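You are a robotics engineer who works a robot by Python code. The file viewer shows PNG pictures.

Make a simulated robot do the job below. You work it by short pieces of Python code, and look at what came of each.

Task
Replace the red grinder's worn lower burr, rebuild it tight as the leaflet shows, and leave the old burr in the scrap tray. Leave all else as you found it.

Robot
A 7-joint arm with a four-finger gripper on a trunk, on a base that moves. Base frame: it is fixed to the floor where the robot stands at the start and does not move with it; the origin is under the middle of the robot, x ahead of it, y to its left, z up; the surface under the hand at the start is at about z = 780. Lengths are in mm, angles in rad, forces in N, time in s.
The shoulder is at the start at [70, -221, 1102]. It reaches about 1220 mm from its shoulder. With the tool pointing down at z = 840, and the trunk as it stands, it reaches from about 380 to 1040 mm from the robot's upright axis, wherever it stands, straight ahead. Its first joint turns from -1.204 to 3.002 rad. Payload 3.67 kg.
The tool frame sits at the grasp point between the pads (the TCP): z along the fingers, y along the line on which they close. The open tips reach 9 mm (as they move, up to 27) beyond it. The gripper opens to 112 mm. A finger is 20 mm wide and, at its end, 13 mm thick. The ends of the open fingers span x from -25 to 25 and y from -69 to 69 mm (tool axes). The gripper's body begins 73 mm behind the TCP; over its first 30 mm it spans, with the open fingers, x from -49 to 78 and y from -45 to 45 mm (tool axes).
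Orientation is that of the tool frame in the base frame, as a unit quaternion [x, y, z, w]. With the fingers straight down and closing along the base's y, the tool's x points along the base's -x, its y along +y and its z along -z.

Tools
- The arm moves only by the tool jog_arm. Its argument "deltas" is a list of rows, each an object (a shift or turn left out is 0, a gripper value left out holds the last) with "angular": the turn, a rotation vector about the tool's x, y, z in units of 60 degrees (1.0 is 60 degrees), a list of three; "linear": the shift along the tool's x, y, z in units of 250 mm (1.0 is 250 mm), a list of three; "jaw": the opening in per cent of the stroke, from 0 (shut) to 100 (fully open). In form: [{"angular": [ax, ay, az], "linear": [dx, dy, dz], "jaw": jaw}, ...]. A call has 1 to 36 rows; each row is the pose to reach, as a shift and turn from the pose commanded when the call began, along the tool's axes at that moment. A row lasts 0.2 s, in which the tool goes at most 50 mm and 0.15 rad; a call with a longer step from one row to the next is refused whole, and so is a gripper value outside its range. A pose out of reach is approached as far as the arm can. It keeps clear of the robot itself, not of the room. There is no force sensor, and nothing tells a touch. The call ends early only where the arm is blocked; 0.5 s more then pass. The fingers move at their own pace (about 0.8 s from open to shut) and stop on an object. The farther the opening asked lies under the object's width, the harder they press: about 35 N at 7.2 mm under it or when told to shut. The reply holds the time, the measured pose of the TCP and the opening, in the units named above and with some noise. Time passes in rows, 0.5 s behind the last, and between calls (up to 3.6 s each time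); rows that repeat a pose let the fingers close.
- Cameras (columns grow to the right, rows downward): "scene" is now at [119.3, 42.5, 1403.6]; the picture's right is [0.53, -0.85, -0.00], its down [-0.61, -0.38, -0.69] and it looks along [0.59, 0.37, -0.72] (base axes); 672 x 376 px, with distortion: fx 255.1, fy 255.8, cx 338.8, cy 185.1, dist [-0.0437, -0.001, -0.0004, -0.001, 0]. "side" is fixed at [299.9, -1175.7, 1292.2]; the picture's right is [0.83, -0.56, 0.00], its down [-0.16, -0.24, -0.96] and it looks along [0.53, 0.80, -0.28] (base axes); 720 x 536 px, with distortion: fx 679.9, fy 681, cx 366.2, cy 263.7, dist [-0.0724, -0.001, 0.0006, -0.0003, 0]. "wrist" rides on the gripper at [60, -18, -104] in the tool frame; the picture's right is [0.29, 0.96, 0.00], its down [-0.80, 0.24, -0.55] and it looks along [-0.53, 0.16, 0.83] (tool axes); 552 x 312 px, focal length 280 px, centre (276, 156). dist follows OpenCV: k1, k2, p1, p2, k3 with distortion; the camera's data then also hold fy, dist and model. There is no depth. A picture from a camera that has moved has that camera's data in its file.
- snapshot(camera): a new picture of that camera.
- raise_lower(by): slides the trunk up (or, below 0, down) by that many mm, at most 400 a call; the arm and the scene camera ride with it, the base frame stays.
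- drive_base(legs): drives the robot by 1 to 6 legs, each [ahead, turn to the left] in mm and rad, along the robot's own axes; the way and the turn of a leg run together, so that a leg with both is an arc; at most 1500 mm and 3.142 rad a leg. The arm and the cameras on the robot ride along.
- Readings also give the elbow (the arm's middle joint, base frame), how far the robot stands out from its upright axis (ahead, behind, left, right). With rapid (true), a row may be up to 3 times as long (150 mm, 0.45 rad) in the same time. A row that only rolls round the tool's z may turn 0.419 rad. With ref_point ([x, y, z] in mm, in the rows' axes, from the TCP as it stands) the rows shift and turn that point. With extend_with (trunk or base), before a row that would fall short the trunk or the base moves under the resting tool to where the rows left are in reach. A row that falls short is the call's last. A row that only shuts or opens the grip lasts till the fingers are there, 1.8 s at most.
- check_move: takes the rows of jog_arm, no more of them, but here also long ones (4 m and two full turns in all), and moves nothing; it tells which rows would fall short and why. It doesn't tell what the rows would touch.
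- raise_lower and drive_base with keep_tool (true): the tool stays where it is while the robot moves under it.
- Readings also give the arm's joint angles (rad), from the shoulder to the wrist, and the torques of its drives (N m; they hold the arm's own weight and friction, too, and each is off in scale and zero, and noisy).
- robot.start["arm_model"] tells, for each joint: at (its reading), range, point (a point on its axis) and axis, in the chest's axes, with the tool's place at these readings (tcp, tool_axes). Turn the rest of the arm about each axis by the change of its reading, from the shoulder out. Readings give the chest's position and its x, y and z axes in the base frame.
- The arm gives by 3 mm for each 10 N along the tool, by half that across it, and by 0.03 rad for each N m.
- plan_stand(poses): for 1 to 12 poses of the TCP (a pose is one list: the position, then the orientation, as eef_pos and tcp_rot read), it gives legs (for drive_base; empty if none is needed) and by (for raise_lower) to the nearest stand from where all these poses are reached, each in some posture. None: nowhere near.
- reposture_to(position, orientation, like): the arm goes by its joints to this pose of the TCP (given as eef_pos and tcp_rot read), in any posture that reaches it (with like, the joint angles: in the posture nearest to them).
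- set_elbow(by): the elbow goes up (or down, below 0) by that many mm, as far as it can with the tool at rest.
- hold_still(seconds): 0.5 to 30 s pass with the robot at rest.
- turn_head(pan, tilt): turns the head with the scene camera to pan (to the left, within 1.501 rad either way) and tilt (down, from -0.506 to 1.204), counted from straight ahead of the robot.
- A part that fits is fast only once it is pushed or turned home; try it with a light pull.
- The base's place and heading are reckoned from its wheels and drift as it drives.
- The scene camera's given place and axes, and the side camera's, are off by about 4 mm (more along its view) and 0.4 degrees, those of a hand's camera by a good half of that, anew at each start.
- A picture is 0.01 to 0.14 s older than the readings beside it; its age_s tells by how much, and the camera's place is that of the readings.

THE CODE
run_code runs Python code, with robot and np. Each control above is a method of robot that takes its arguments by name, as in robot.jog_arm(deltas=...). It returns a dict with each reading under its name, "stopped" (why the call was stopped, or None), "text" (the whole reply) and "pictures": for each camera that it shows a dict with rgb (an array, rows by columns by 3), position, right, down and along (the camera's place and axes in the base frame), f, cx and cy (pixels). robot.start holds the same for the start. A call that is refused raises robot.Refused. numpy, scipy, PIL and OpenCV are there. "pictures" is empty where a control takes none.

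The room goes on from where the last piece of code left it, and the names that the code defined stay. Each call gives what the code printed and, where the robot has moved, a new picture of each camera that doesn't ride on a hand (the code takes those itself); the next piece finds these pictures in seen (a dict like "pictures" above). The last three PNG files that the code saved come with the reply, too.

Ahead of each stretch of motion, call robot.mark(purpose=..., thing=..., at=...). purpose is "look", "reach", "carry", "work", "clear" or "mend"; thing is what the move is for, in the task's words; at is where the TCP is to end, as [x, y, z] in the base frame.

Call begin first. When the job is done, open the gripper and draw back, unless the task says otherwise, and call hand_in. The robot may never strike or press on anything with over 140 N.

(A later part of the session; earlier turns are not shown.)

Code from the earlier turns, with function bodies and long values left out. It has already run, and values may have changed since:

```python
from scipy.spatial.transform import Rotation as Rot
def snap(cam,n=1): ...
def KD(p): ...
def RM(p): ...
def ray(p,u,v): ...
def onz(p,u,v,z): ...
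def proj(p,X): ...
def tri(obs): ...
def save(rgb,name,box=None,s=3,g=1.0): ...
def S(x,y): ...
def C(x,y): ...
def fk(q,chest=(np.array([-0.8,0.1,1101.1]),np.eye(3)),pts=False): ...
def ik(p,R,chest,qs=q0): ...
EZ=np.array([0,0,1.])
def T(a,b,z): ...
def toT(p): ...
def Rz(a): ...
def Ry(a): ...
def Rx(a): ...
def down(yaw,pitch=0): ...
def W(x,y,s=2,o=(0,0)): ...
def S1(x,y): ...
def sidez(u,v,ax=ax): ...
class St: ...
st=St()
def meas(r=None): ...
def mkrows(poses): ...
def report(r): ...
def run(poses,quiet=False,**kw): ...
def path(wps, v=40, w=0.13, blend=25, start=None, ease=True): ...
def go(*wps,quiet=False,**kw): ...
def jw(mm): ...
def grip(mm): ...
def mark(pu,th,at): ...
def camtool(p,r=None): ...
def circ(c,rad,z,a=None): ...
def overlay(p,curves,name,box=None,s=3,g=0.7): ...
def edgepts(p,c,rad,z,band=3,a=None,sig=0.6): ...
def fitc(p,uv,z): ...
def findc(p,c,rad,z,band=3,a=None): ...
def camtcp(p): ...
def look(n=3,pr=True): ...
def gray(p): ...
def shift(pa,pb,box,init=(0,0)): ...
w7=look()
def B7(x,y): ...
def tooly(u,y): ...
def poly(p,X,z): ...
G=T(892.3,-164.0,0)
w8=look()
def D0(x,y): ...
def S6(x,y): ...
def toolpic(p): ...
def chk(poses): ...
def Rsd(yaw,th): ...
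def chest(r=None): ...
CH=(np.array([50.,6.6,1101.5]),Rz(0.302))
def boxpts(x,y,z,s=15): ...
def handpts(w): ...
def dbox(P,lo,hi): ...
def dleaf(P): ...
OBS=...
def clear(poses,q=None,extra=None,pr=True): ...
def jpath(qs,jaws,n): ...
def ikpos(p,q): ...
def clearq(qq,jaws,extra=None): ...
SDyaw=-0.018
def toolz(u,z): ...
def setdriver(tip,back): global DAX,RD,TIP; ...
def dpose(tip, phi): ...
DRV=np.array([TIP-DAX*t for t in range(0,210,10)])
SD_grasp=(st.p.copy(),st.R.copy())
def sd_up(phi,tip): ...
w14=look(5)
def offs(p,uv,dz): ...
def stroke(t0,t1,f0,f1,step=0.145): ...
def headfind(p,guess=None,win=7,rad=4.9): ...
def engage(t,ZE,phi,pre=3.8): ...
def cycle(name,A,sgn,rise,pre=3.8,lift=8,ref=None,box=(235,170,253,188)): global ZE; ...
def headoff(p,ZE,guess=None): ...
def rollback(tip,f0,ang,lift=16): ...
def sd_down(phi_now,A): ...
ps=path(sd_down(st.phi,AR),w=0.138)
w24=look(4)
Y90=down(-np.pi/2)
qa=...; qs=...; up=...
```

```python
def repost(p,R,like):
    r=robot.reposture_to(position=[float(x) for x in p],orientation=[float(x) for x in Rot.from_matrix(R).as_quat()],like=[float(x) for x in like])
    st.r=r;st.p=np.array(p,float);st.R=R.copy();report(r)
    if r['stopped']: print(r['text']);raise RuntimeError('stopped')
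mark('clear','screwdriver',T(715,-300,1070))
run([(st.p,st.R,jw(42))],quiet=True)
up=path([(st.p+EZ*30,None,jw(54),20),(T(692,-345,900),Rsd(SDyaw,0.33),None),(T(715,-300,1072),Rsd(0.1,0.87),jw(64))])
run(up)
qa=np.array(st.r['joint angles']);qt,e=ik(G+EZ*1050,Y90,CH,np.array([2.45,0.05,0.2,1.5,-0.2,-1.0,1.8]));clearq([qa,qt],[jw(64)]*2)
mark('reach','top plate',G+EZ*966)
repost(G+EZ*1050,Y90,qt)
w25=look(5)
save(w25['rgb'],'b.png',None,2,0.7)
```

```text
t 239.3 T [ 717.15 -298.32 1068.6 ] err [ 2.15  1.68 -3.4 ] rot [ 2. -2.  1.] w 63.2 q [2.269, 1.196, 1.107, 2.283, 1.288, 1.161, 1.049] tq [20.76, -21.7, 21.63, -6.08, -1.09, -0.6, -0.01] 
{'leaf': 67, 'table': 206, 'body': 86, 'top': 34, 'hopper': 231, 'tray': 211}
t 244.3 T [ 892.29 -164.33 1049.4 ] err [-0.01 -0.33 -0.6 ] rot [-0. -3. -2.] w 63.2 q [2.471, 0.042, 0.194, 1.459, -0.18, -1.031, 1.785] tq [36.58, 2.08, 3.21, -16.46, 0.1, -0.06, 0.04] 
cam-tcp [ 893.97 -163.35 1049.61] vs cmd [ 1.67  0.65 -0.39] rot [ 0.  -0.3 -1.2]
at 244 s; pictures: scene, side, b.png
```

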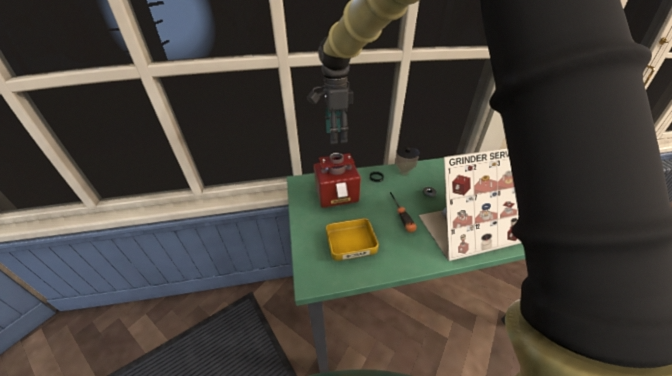

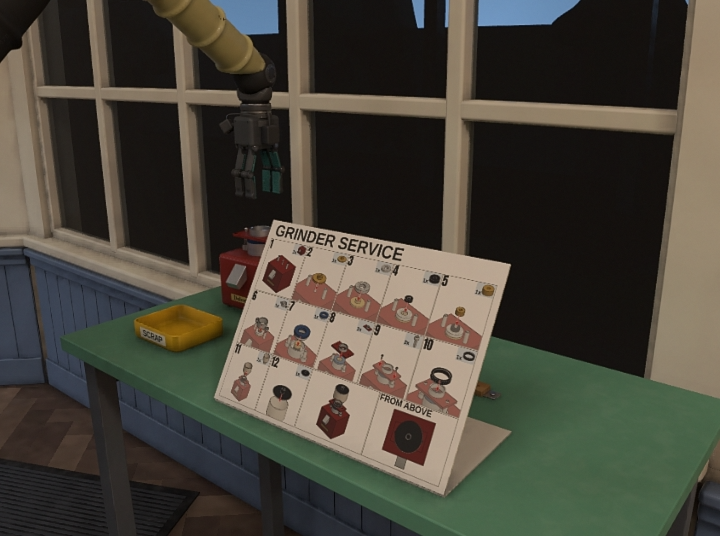

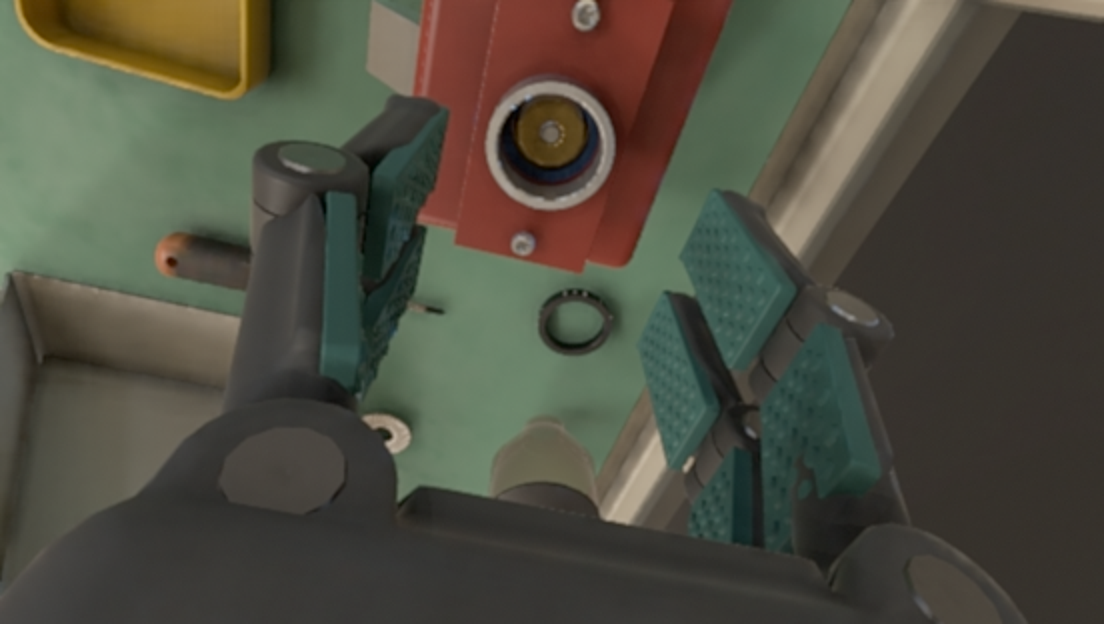

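```python
for z in (949,951,953):
    print(z,[ (toT(c).round(1).tolist()[:2],round(rad,2)) for c,rad,e in [findc(w_,G,23.5,z,2) for w_ in (w7,w8,w25,w14)]])
G=T(892.3,-164.0,0)
go((G+EZ*990,None,None),(G+EZ*968,None,jw(60),14))
w26=look(4)
grip(39)
w27=look(4); s27=snap('side',6)
PLATE_grasp=st.p.copy()
mark('work','top plate',G+EZ*976)
go((st.p+EZ*8,None,None,4))
w28=look(4); s28=snap('side',6)
for n,b in dict(grip=(232,130,278,180),plate=(230,231,242,240),chamber=(246,244,262,256),body=(217,252,250,300)).items(): print(n,shift(s27,s28,b)*2.1)
save(np.concatenate([w27['rgb'],w28['rgb']],0),'b.png',None,1.8,0.7)
save(np.concatenate([s27['rgb'][205:265,222:282],s28['rgb'][205:265,222:282]],1),'a.png',None,10,0.6)
```

```text
949 [([894.1, -163.8], np.float64(23.83)), ([893.1, -162.7], np.float64(23.56)), ([892.6, -164.7], np.float64(23.63)), ([891.3, -166.8], np.float64(23.89))]
951 [([893.2, -164.0], np.float64(23.51)), ([892.1, -163.1], np.float64(23.18)), ([892.4, -164.1], np.float64(23.4)), ([891.9, -166.0], np.float64(23.72))]
953 [([892.4, -164.3], np.float64(23.19)), ([891.1, -163.4], np.float64(22.79)), ([892.2, -163.5], np.float64(23.17)), ([892.5, -165.2], np.float64(23.54))]
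t 245.8 T [ 892.02 -163.51  968.4 ] err [-0.28  0.49  0.4 ] rot [ 2.  1. -2.] w 59.4 q [2.389, 0.035, 0.183, 1.501, -0.19, -0.911, 1.794] tq [38.29, 1.93, 3.87, -15.58, 0.41, -0.05, -0.01] 
cam-tcp [ 893.4  -163.08  968.28] vs cmd [1.1  0.92 0.28] rot [ 1.   3.1 -4.3]
t 246.7 T [ 892.46 -163.13  968.3 ] err [0.16 0.87 0.3 ] rot [ 2.  1. -2.] w 44.1 q [2.388, 0.035, 0.183, 1.499, -0.19, -0.911, 1.794] tq [38.18, 1.76, 3.8, -15.74, 0.38, 0.0, -0.03] 
cam-tcp [ 893.9  -163.22  968.05] vs cmd [1.6  0.78 0.05] rot [-0.   2.7 -3.3]
t 248.1 T [ 893.64 -163.71  975.1 ] err [ 1.34  0.29 -0.9 ] rot [ 2.  1. -2.] w 44.1 q [2.395, 0.037, 0.183, 1.496, -0.188, -0.922, 1.791] tq [38.07, 2.0, 4.45, -16.36, 0.3, -0.19, 0.01] 
cam-tcp [ 894.9  -164.15  976.33] vs cmd [ 2.6  -0.15  0.33] rot [ 0.2  3.1 -3.6]
grip [ 1.16 -6.97]
plate [  0.3  -30.86]
chamber [-0.01 -0.08]
body [-0.  0.]
at 248 s; pictures: scene, side, b.png, a.png
```

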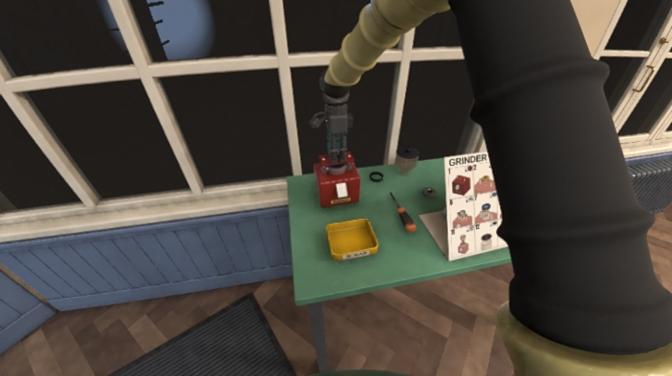

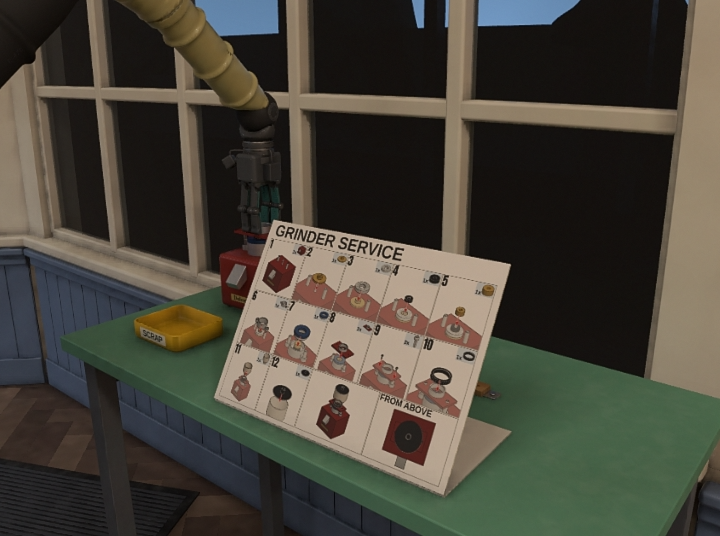

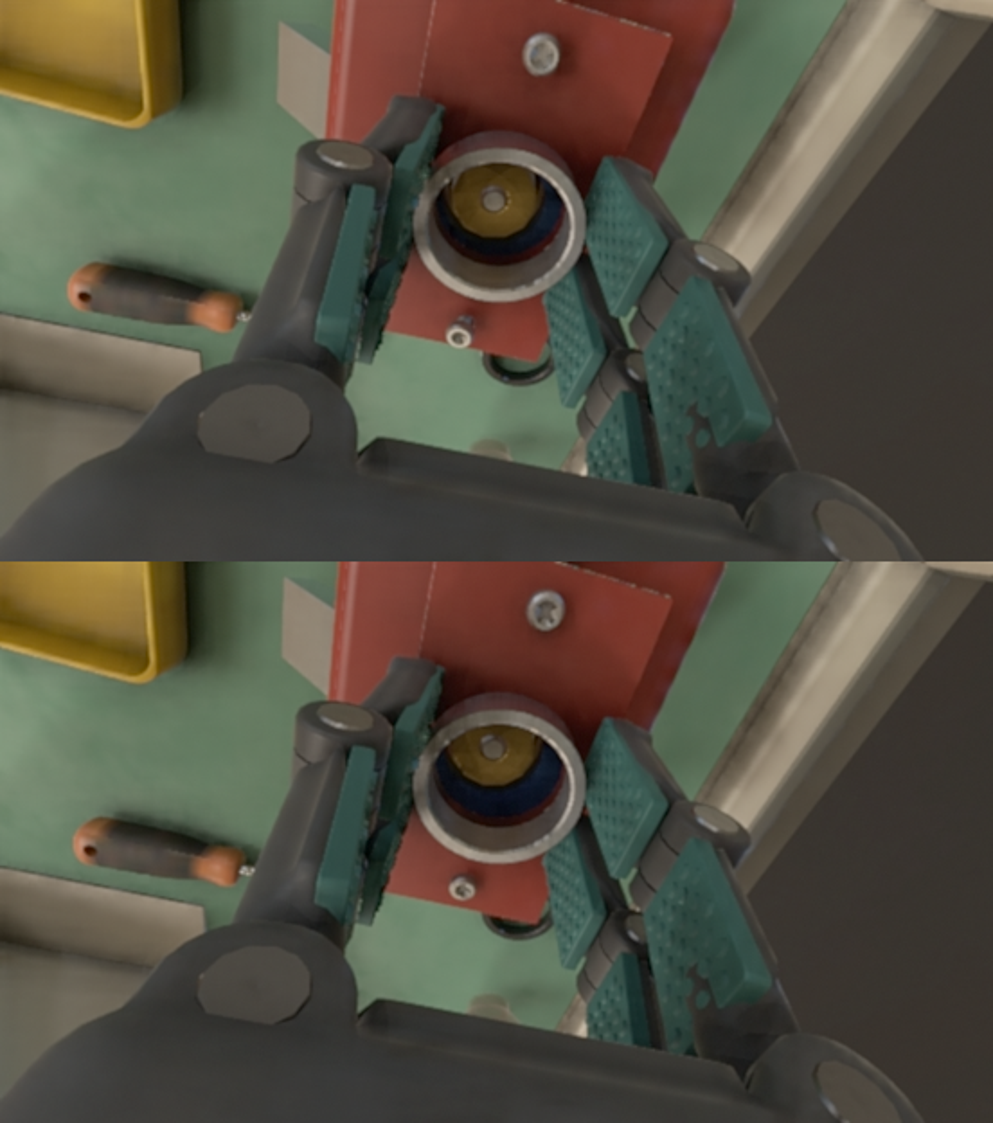

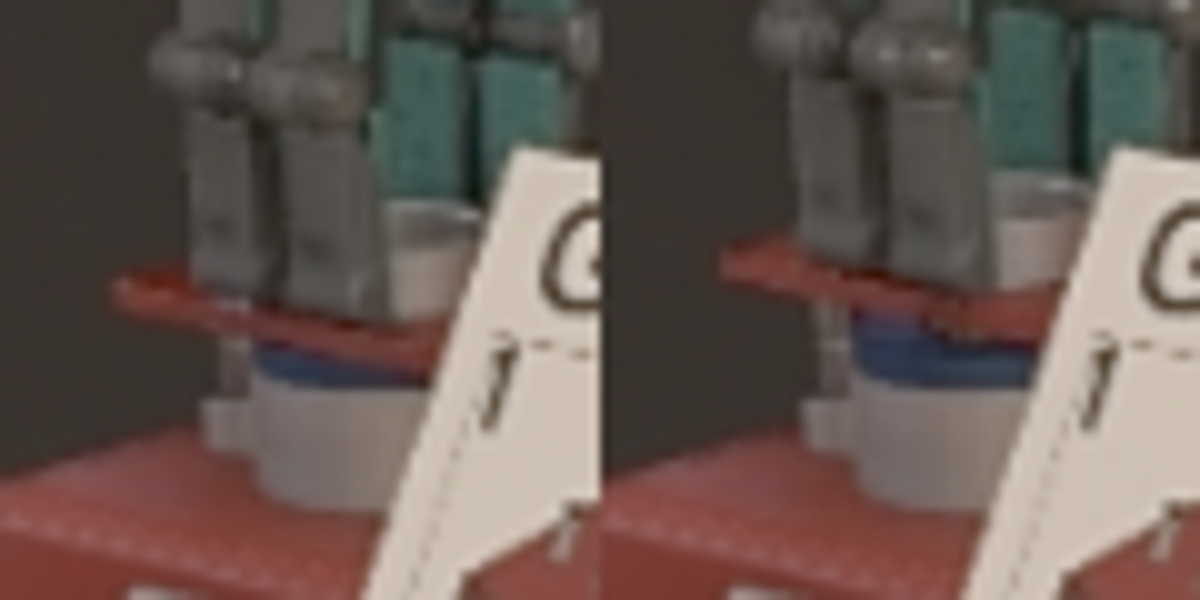

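```python
PP=T(858,-303,0)
mark('carry','top plate with its screws',PP+EZ*815)
go((G+EZ*990,None,None,8),(G+EZ*1010,None,None,20))
w29=look(4); s29=snap('side',8); c29=snap('scene',8)
save(s29['rgb'],'a.png',(222,185,292,265),14,0.6)
save(w29['rgb'],'b.png',None,2,0.7)
save(c29['rgb'],'c.png',(305,125,370,185),14,0.7)
```

```text
t 249.4 T [ 894.02 -164.15 1009.2 ] err [ 1.72 -0.15 -0.8 ] rot [ 2.  1. -2.] w 44.1 q [2.431, 0.035, 0.183, 1.482, -0.176, -0.97, 1.782] tq [38.01, 2.39, 3.66, -16.37, 0.29, -0.11, -0.11] 
cam-tcp [ 894.44 -164.43 1008.3 ] vs cmd [ 2.14 -0.43 -1.7 ] rot [ 0.5  3.8 -1.4]
at 249 s; pictures: scene, side, a.png, b.png, c.png
```

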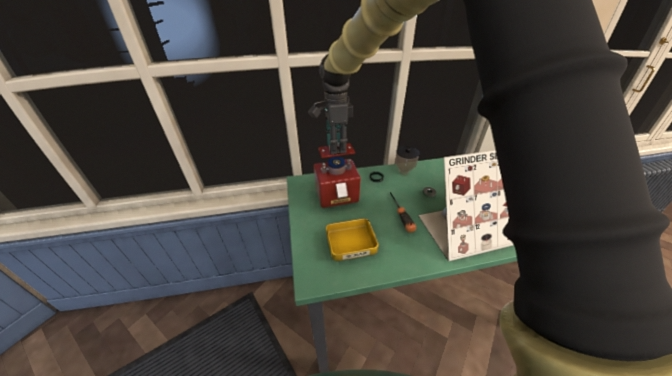

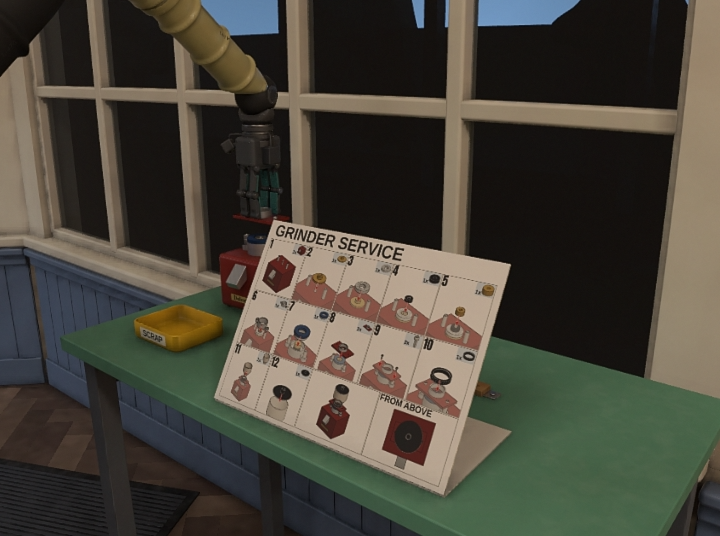

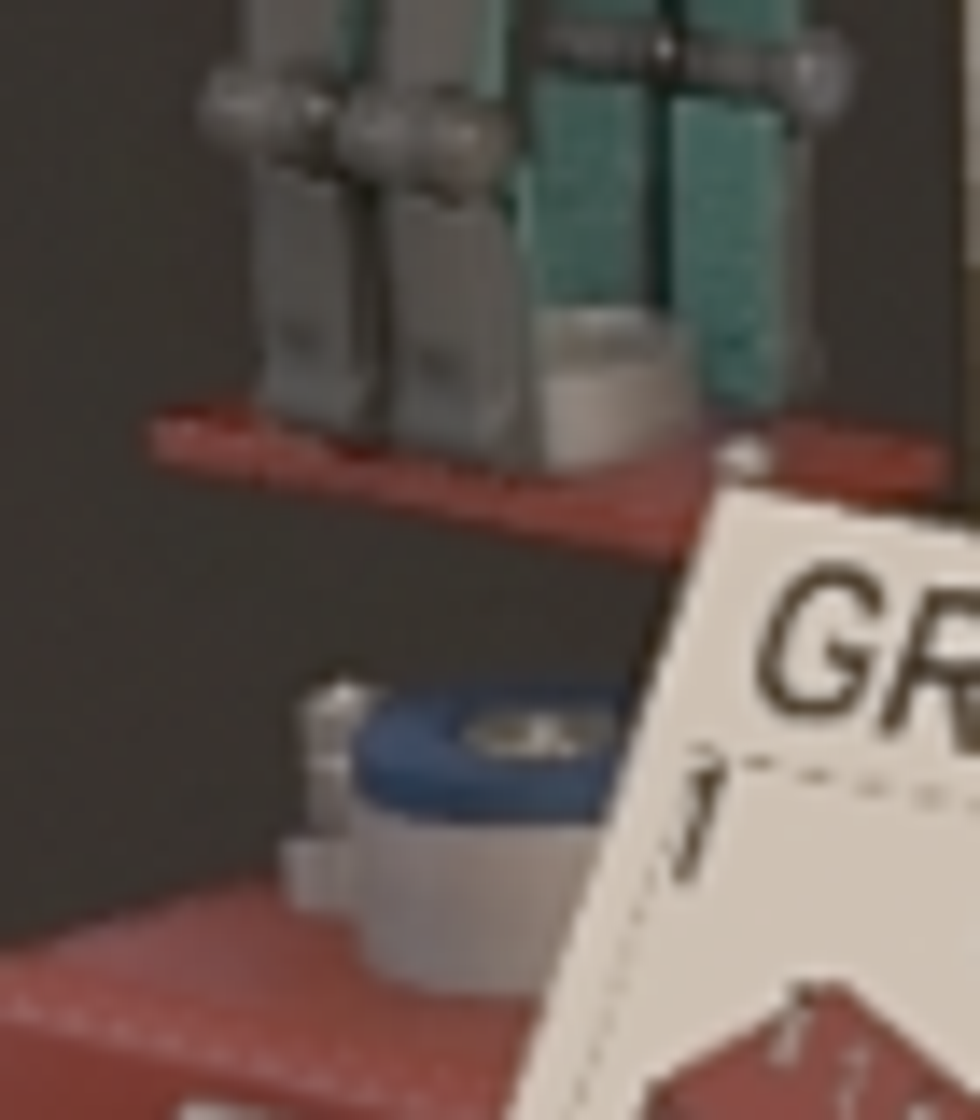

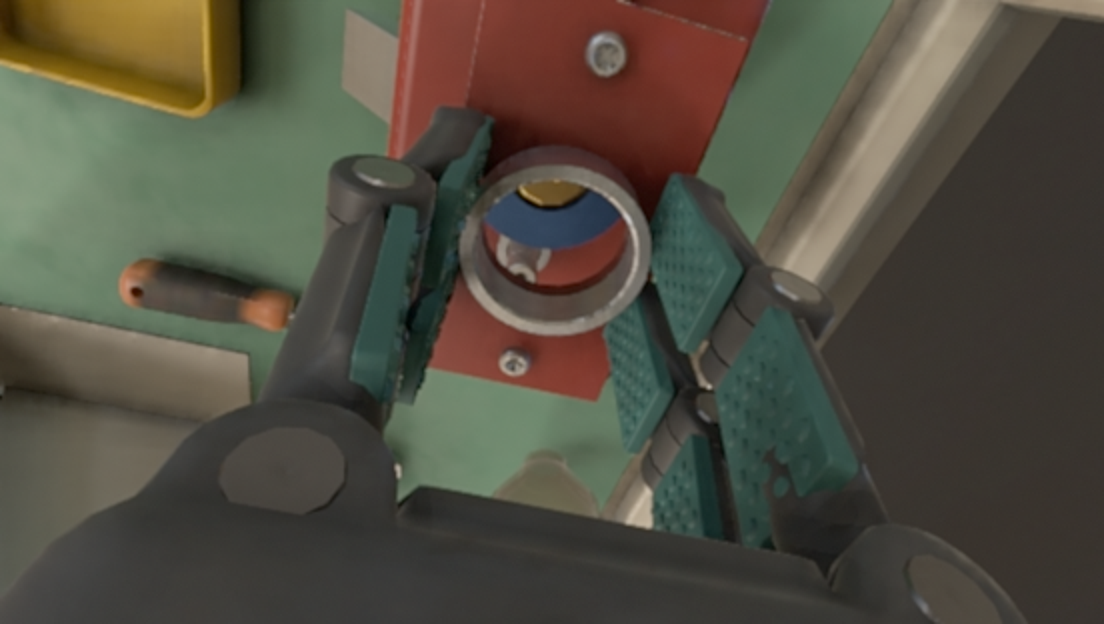

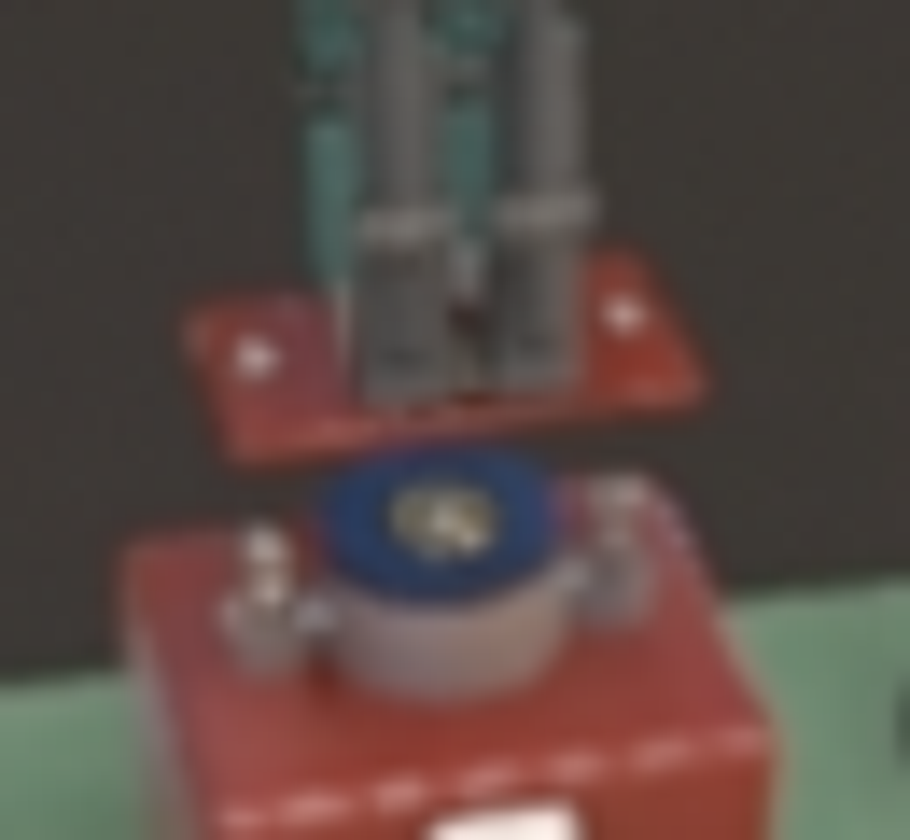

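```python
ps=path([(PP+EZ*965,down(0),None),(PP+EZ*835,None,None,35),(PP+EZ*814,None,None,6)],w=0.14)
clear(ps,extra=boxpts((-55,55),(-28,28),(31,36)))
run(ps)
w30=look(4)
save(w30['rgb'],'b.png',None,2,0.7)
```

```text
{'leaf': 81, 'table': -2, 'body': 21, 'top': -3, 'hopper': 79, 'tray': 77, 'ikerr': 0} q end [ 2.2   0.43  0.34  1.61 -0.78 -0.79  0.46]
t 253.8 T [ 859.21 -303.78  815.4 ] err [ 1.21 -0.78  1.4 ] rot [-4.  1. -4.] w 44.1 q [2.199, 0.428, 0.34, 1.609, -0.78, -0.796, 0.464] tq [36.12, -8.54, 12.52, -10.42, 0.49, -0.16, -0.08] 
cam-tcp [ 858.31 -302.16  816.13] vs cmd [0.31 0.84 2.13] rot [-3.4  0.1 -6.3]
at 254 s; pictures: scene, side, b.png
```

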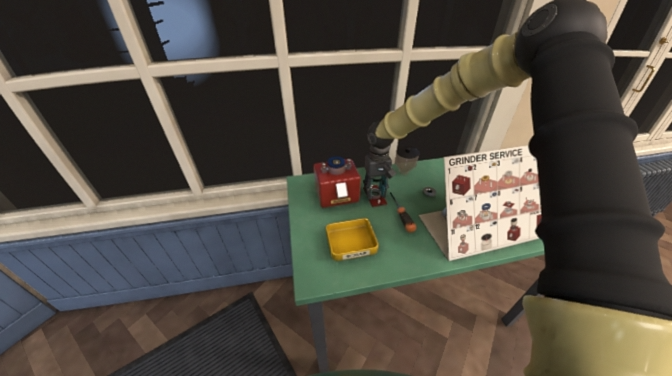

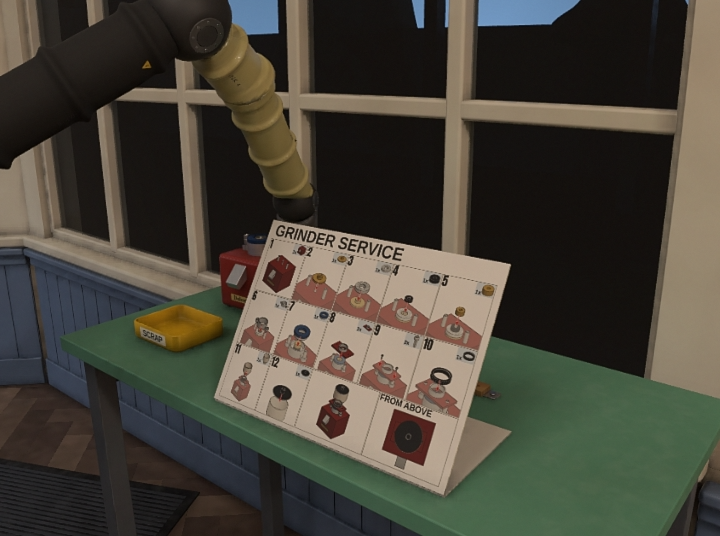

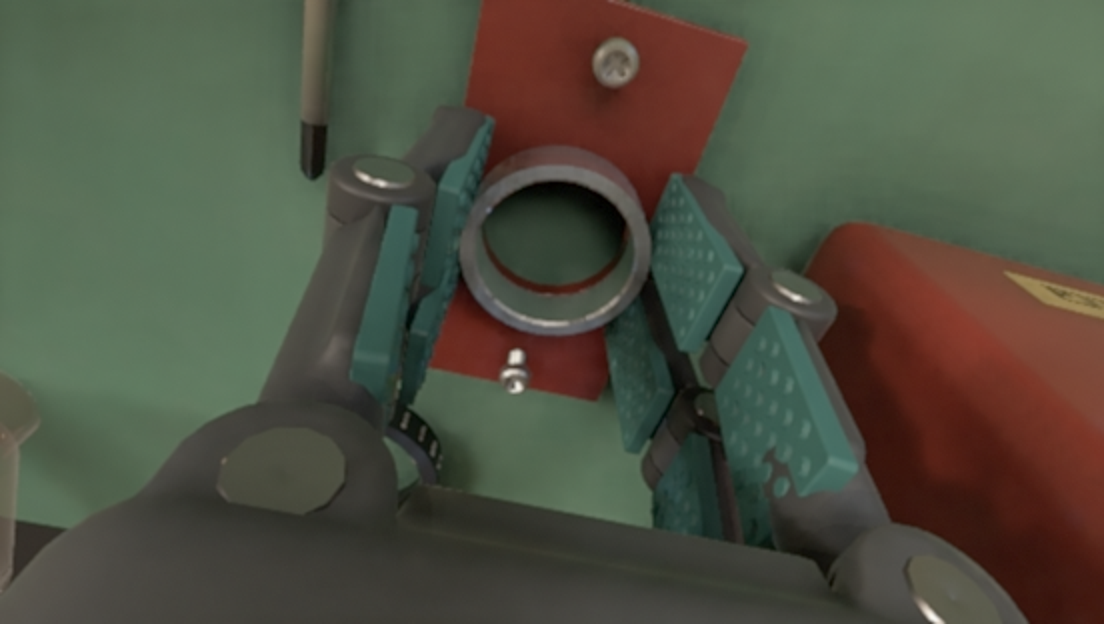

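```python
OBS['top']=((862,-215,900),(922,-112,934))
PLATE_put=st.p.copy();PLATE_put[2]=815.6
mark('clear','top plate',PP+EZ*880)
run([(PLATE_put,st.R,jw(56))],quiet=True)
mark('reach','blue upper burr',G+EZ*950)
ps=path([(PP+EZ*850,None,jw(60),25),(PP+EZ*975,None,None),(G+EZ*995,Y90,jw(72)),(G+EZ*985,None,None,15)],w=0.14)
clear(ps[2:]);run(ps)
w31=look(5)
save(w31['rgb'],'b.png',(150,0,420,220),4.5,0.65)
```

```text
{'leaf': 118, 'table': 82, 'body': 18, 'top': 19, 'hopper': 82, 'tray': 111, 'ikerr': 0} q end [ 2.41  0.03  0.18  1.49 -0.18 -0.93  1.78]
t 258.9 T [ 891.35 -164.98  982.9 ] err [-0.95 -0.98 -2.1 ] rot [2. 1. 0.] w 71.8 q [2.407, 0.035, 0.182, 1.496, -0.182, -0.929, 1.785] tq [37.78, 1.61, 4.17, -15.92, 0.2, -0.14, -0.1] 
cam-tcp [ 893.66 -164.15  983.73] vs cmd [ 1.36 -0.15 -1.27] rot [ 2.5  1.  -0.1]
at 259 s; pictures: scene, side, b.png
```

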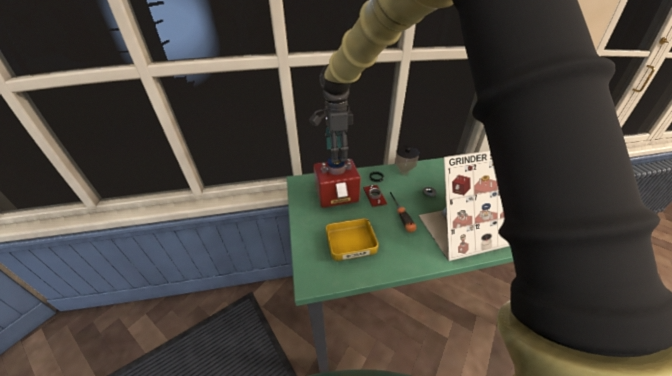

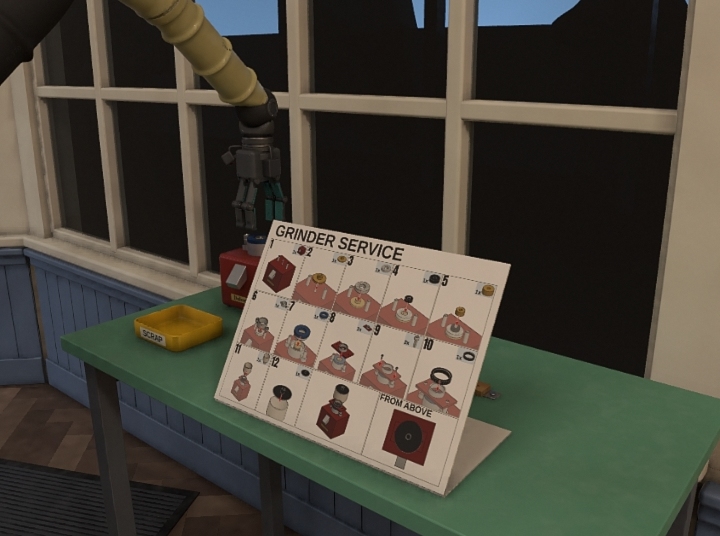

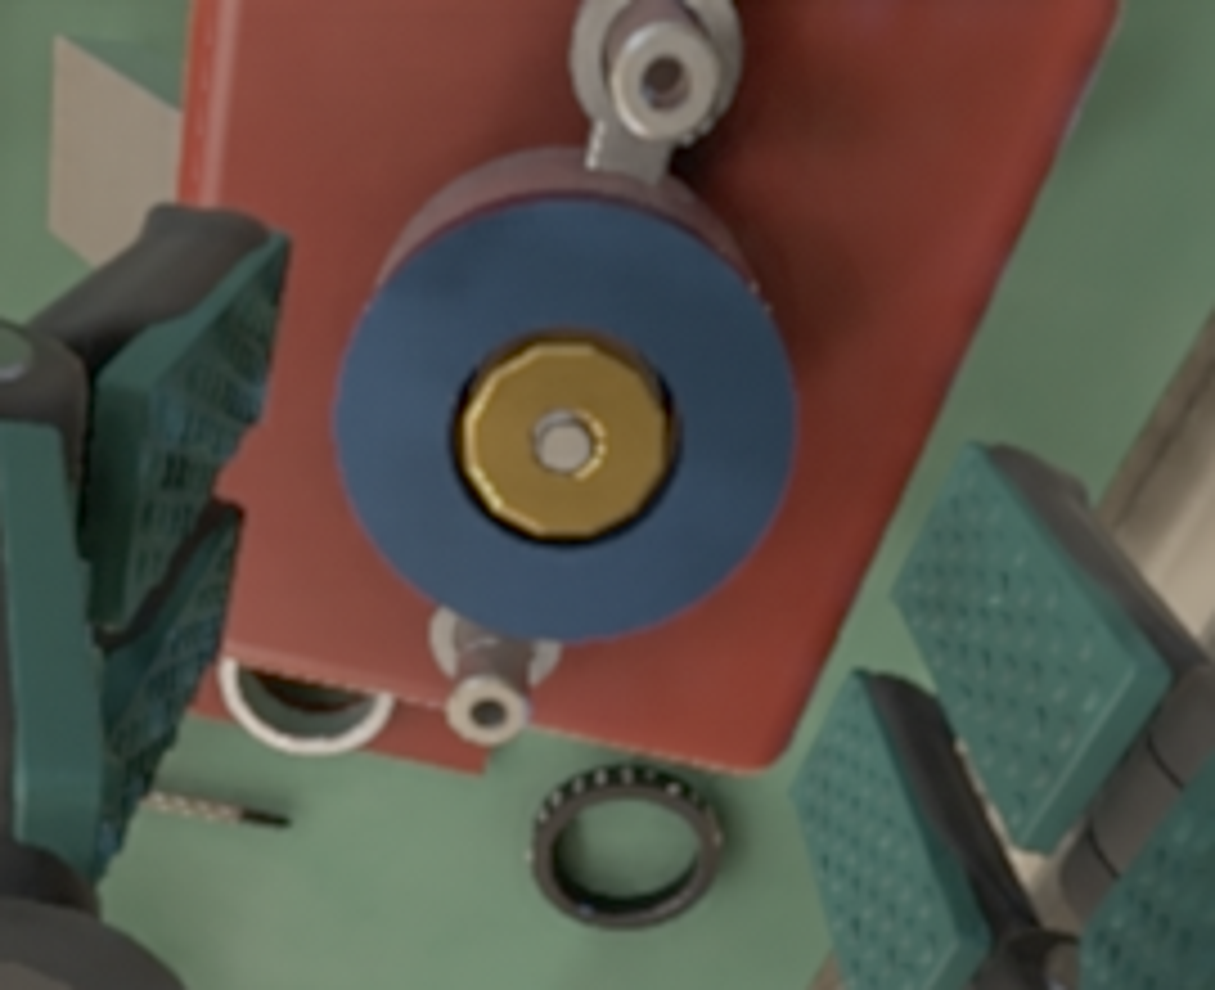

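```python
def B31(x,y): return W(x,y,4.5,(150,0))
for z in (931,933):
    for nm,g,rad in (('blue',G,29),('blue in',G,14.5),('postL',onz(w31,*B31(664,80),z),6),('postR',onz(w31,*B31(488,710),z),6)):
        c,rad,e=findc(w31,g,rad,z,2);print(z,nm,toT(c),round(rad,2),round(e,2))
print([sidez(*W(x,y,14,(222,185)),ax=G) for x,y in [(353,745),(356,787),(362,945),(283,850),(287,900),(305,705)]])
s31=snap('side',8)
save(s31['rgb'],'a.png',(232,222,282,267),20,0.6)
```

```text
931 blue [ 892.06 -163.89  931.  ] 30.18 0.2
931 blue in [ 892.14 -164.5   931.  ] 13.19 0.11
931 postL [ 891.5  -119.95  931.  ] 6.71 0.18
931 postR [ 893.04 -207.93  931.  ] 5.93 0.1
933 blue [ 891.85 -163.16  933.  ] 29.78 0.2
933 blue in [ 891.9  -163.73  933.  ] 13.02 0.12
933 postL [ 891.28 -119.77  933.  ] 6.62 0.17
933 postR [ 892.81 -206.6   933.  ] 5.86 0.1
[(np.float64(36.6), np.float64(935.5)), (np.float64(36.4), np.float64(928.9)), (np.float64(36.7), np.float64(904.0)), (np.float64(47.9), np.float64(919.5)), (np.float64(47.7), np.float64(911.6)), (np.float64(43.5), np.float64(942.0))]
at 259 s; pictures: a.png
```

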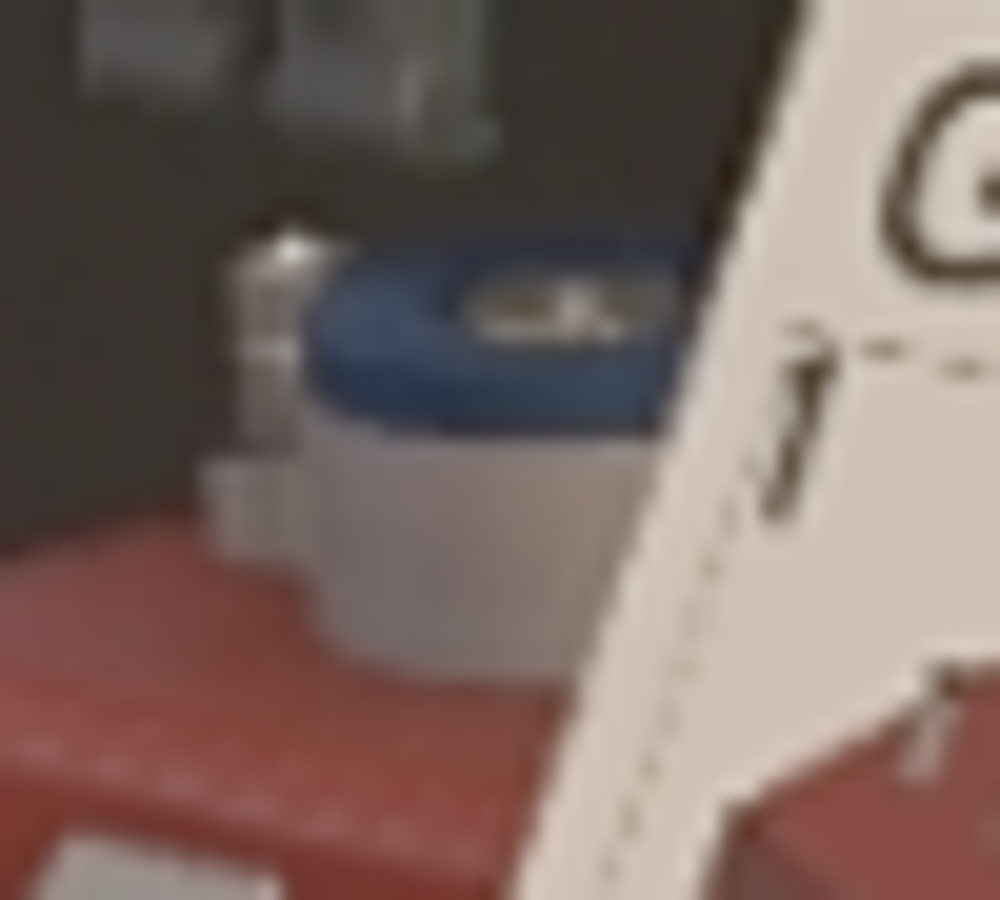

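```python
G=T(892.0,-163.8,0)
mark('reach','chamber with the blue upper burr',G+EZ*934)
go((G+EZ*934,None,jw(74),20))
w32=look(4)
grip(52)
w33=look(4); s33=snap('side',6)
CHAM_grasp=st.p.copy()
mark('work','chamber with the blue upper burr',G+EZ*941)
go((st.p+EZ*7,None,None,4))
w34=look(4); s34=snap('side',6)
for n,b in dict(grip=(232,150,278,195),body=(217,252,250,300)).items(): print(n,shift(s33,s34,b,(0,-2 if n=='grip' else 0))*2.1)
save(np.concatenate([w33['rgb'],w34['rgb']],0),'b.png',None,1.8,0.7)
save(np.concatenate([s33['rgb'][205:265,222:282],s34['rgb'][205:265,222:282]],1),'a.png',None,10,0.6)
```

```text
t 260.3 T [ 892.29 -162.34  934.3 ] err [0.29 1.46 0.3 ] rot [ 2.  1. -2.] w 73.8 q [2.349, 0.033, 0.178, 1.51, -0.194, -0.86, 1.796] tq [38.48, 1.54, 3.6, -15.58, 0.19, -0.11, -0.03] 
cam-tcp [ 893.41 -162.75  934.3 ] vs cmd [1.41 1.05 0.3 ] rot [ 2.7  1.6 -4. ]
t 261.4 T [ 890.77 -164.16  933.4 ] err [-1.23 -0.36 -0.6 ] rot [ 2.  4. -2.] w 58.1 q [2.349, 0.033, 0.178, 1.511, -0.194, -0.862, 1.796] tq [39.22, 2.49, 2.73, -17.41, -0.25, 0.63, -0.05] 
cam-tcp [ 892.67 -162.91  934.19] vs cmd [0.67 0.89 0.19] rot [ 2.5  3.3 -4.1]
t 262.4 T [ 891.44 -162.38  940.7 ] err [-0.56  1.42 -0.3 ] rot [-1.  2. -2.] w 58.1 q [2.358, 0.03, 0.178, 1.511, -0.192, -0.867, 1.796] tq [40.38, 0.73, 4.82, -17.76, 0.39, 0.56, -0.04] 
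cam-tcp [ 892.57 -163.65  941.14] vs cmd [0.57 0.15 0.14] rot [ 0.3  2.3 -2.7]
grip [-1.14 -6.75]
body [ 0.01 -0.  ]
at 262 s; pictures: scene, side, b.png, a.png
```

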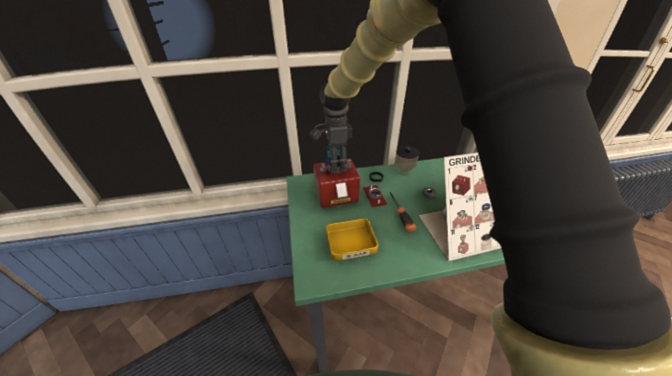

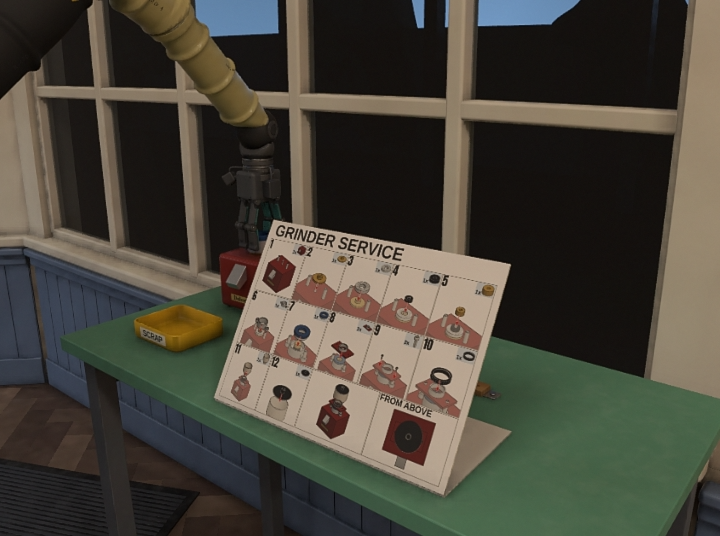

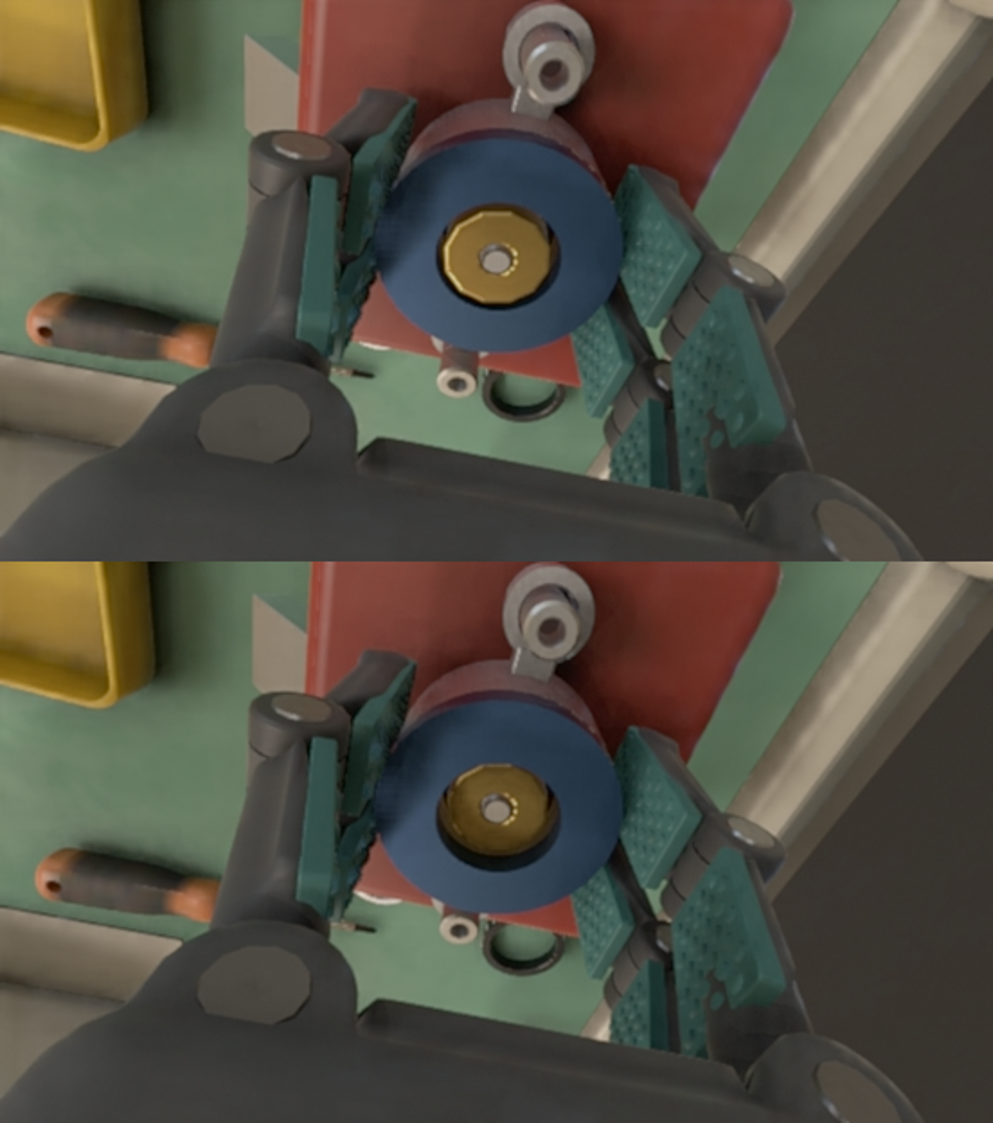

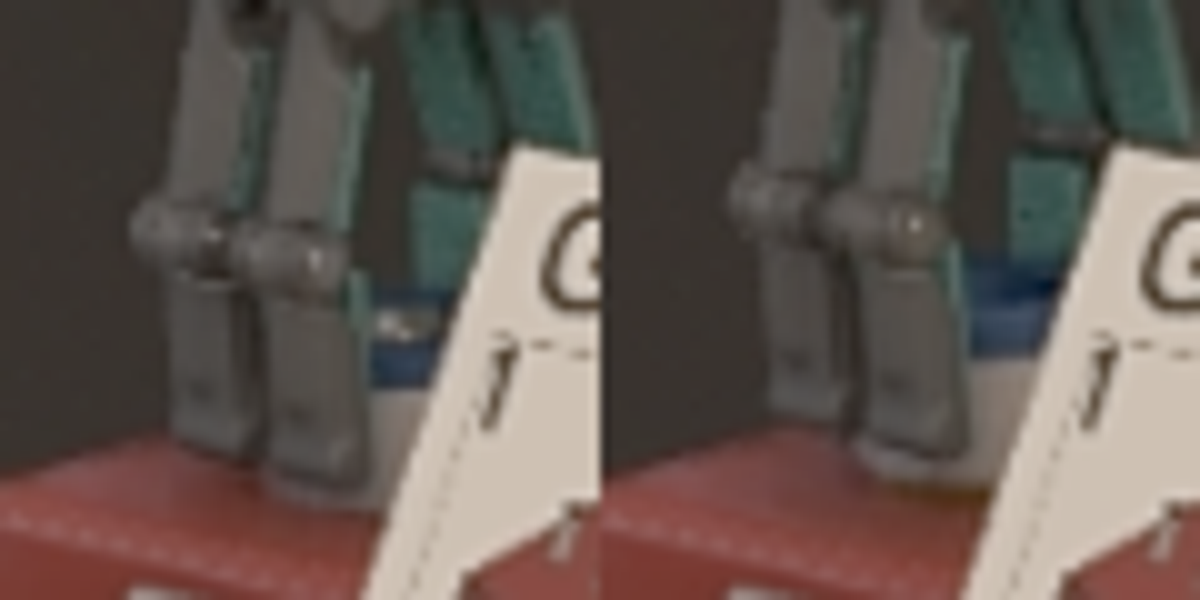

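```python
PC=T(700,-36,0)
mark('carry','chamber with the blue upper burr',PC+EZ*814)
go((G+EZ*972,None,None,10))
w35=look(4)
ps=path([(G+EZ*992,None,None,25),(T(730,-50,950),down(-0.1),None),(PC+EZ*880,down(0),None),(PC+EZ*826,None,None,25),(PC+EZ*813,None,None,6)],w=0.14)
clear(ps[1:],extra=np.r_[boxpts((-54,54),(-10,10),(20,35)),boxpts((-22,22),(-30,30),(20,35))]);chk(ps)
save(w35['rgb'],'b.png',None,2,0.7)
```

```text
t 263.6 T [ 892.41 -161.33  970.5 ] err [ 0.41  2.47 -1.5 ] rot [ 1. -2. -2.] w 58.1 q [2.395, 0.03, 0.18, 1.501, -0.18, -0.911, 1.787] tq [39.17, 1.67, 3.88, -16.97, 0.34, -0.1, -0.02] 
cam-tcp [ 894.12 -163.    972.56] vs cmd [2.12 0.8  0.56] rot [ 2.2  0.5 -1.6]
{'leaf': 264, 'table': -2, 'body': 21, 'top': 5, 'hopper': 222, 'tray': 23, 'ikerr': 0} q end [ 2.32  0.05  0.45  1.96 -0.74 -0.54  0.95]
every row is in reach
at 264 s; pictures: scene, side, b.png
```

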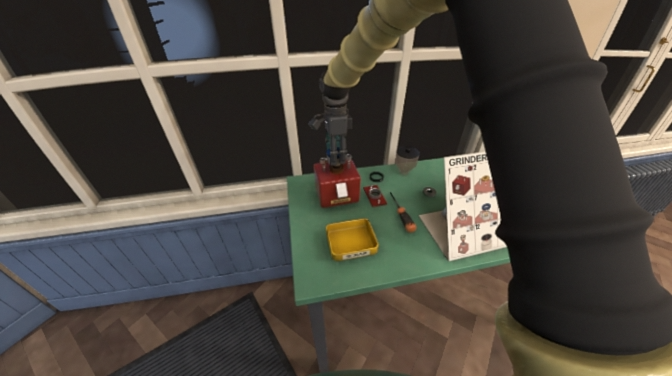

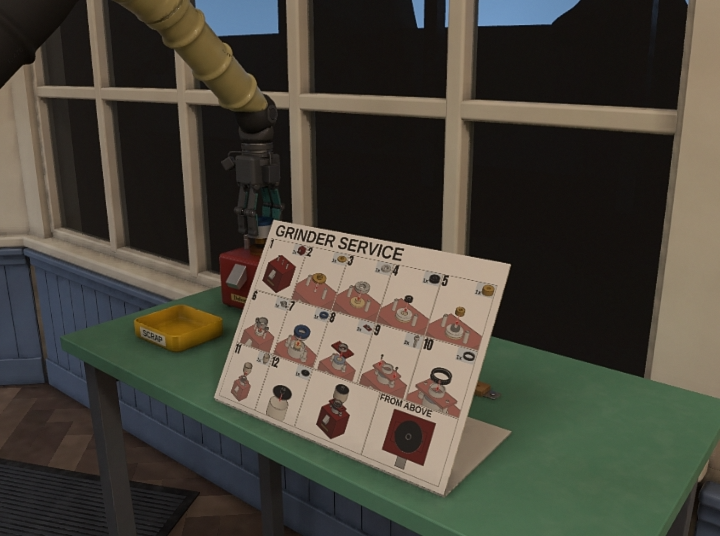

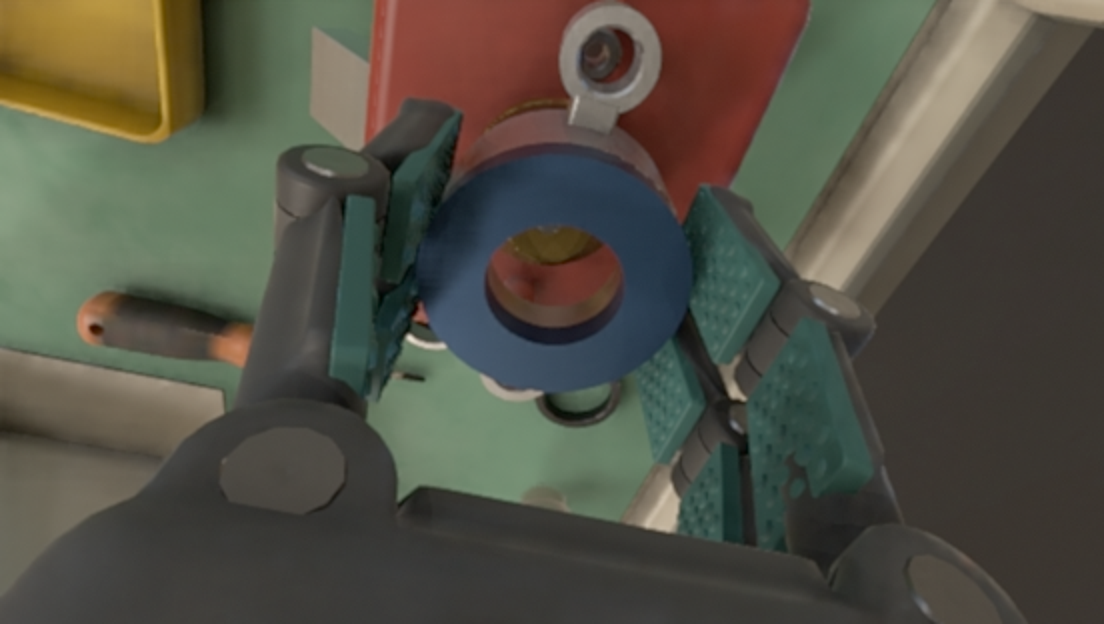

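```python
run(ps)
w36=look(4)
save(w36['rgb'],'b.png',None,2,0.7)
```

```text
t 267.7 T [699.63 -35.86 814.4 ] err [-0.37  0.14  1.4 ] rot [ 0.  2. -2.] w 58.1 q [2.318, 0.047, 0.454, 1.962, -0.742, -0.548, 0.948] tq [30.89, 3.7, 7.54, -6.13, 0.53, -0.15, 0.05] 
cam-tcp [700.84 -35.38 814.85] vs cmd [0.84 0.62 1.85] rot [-2.7  1.7 -1.8]
at 268 s; pictures: scene, side, b.png
```

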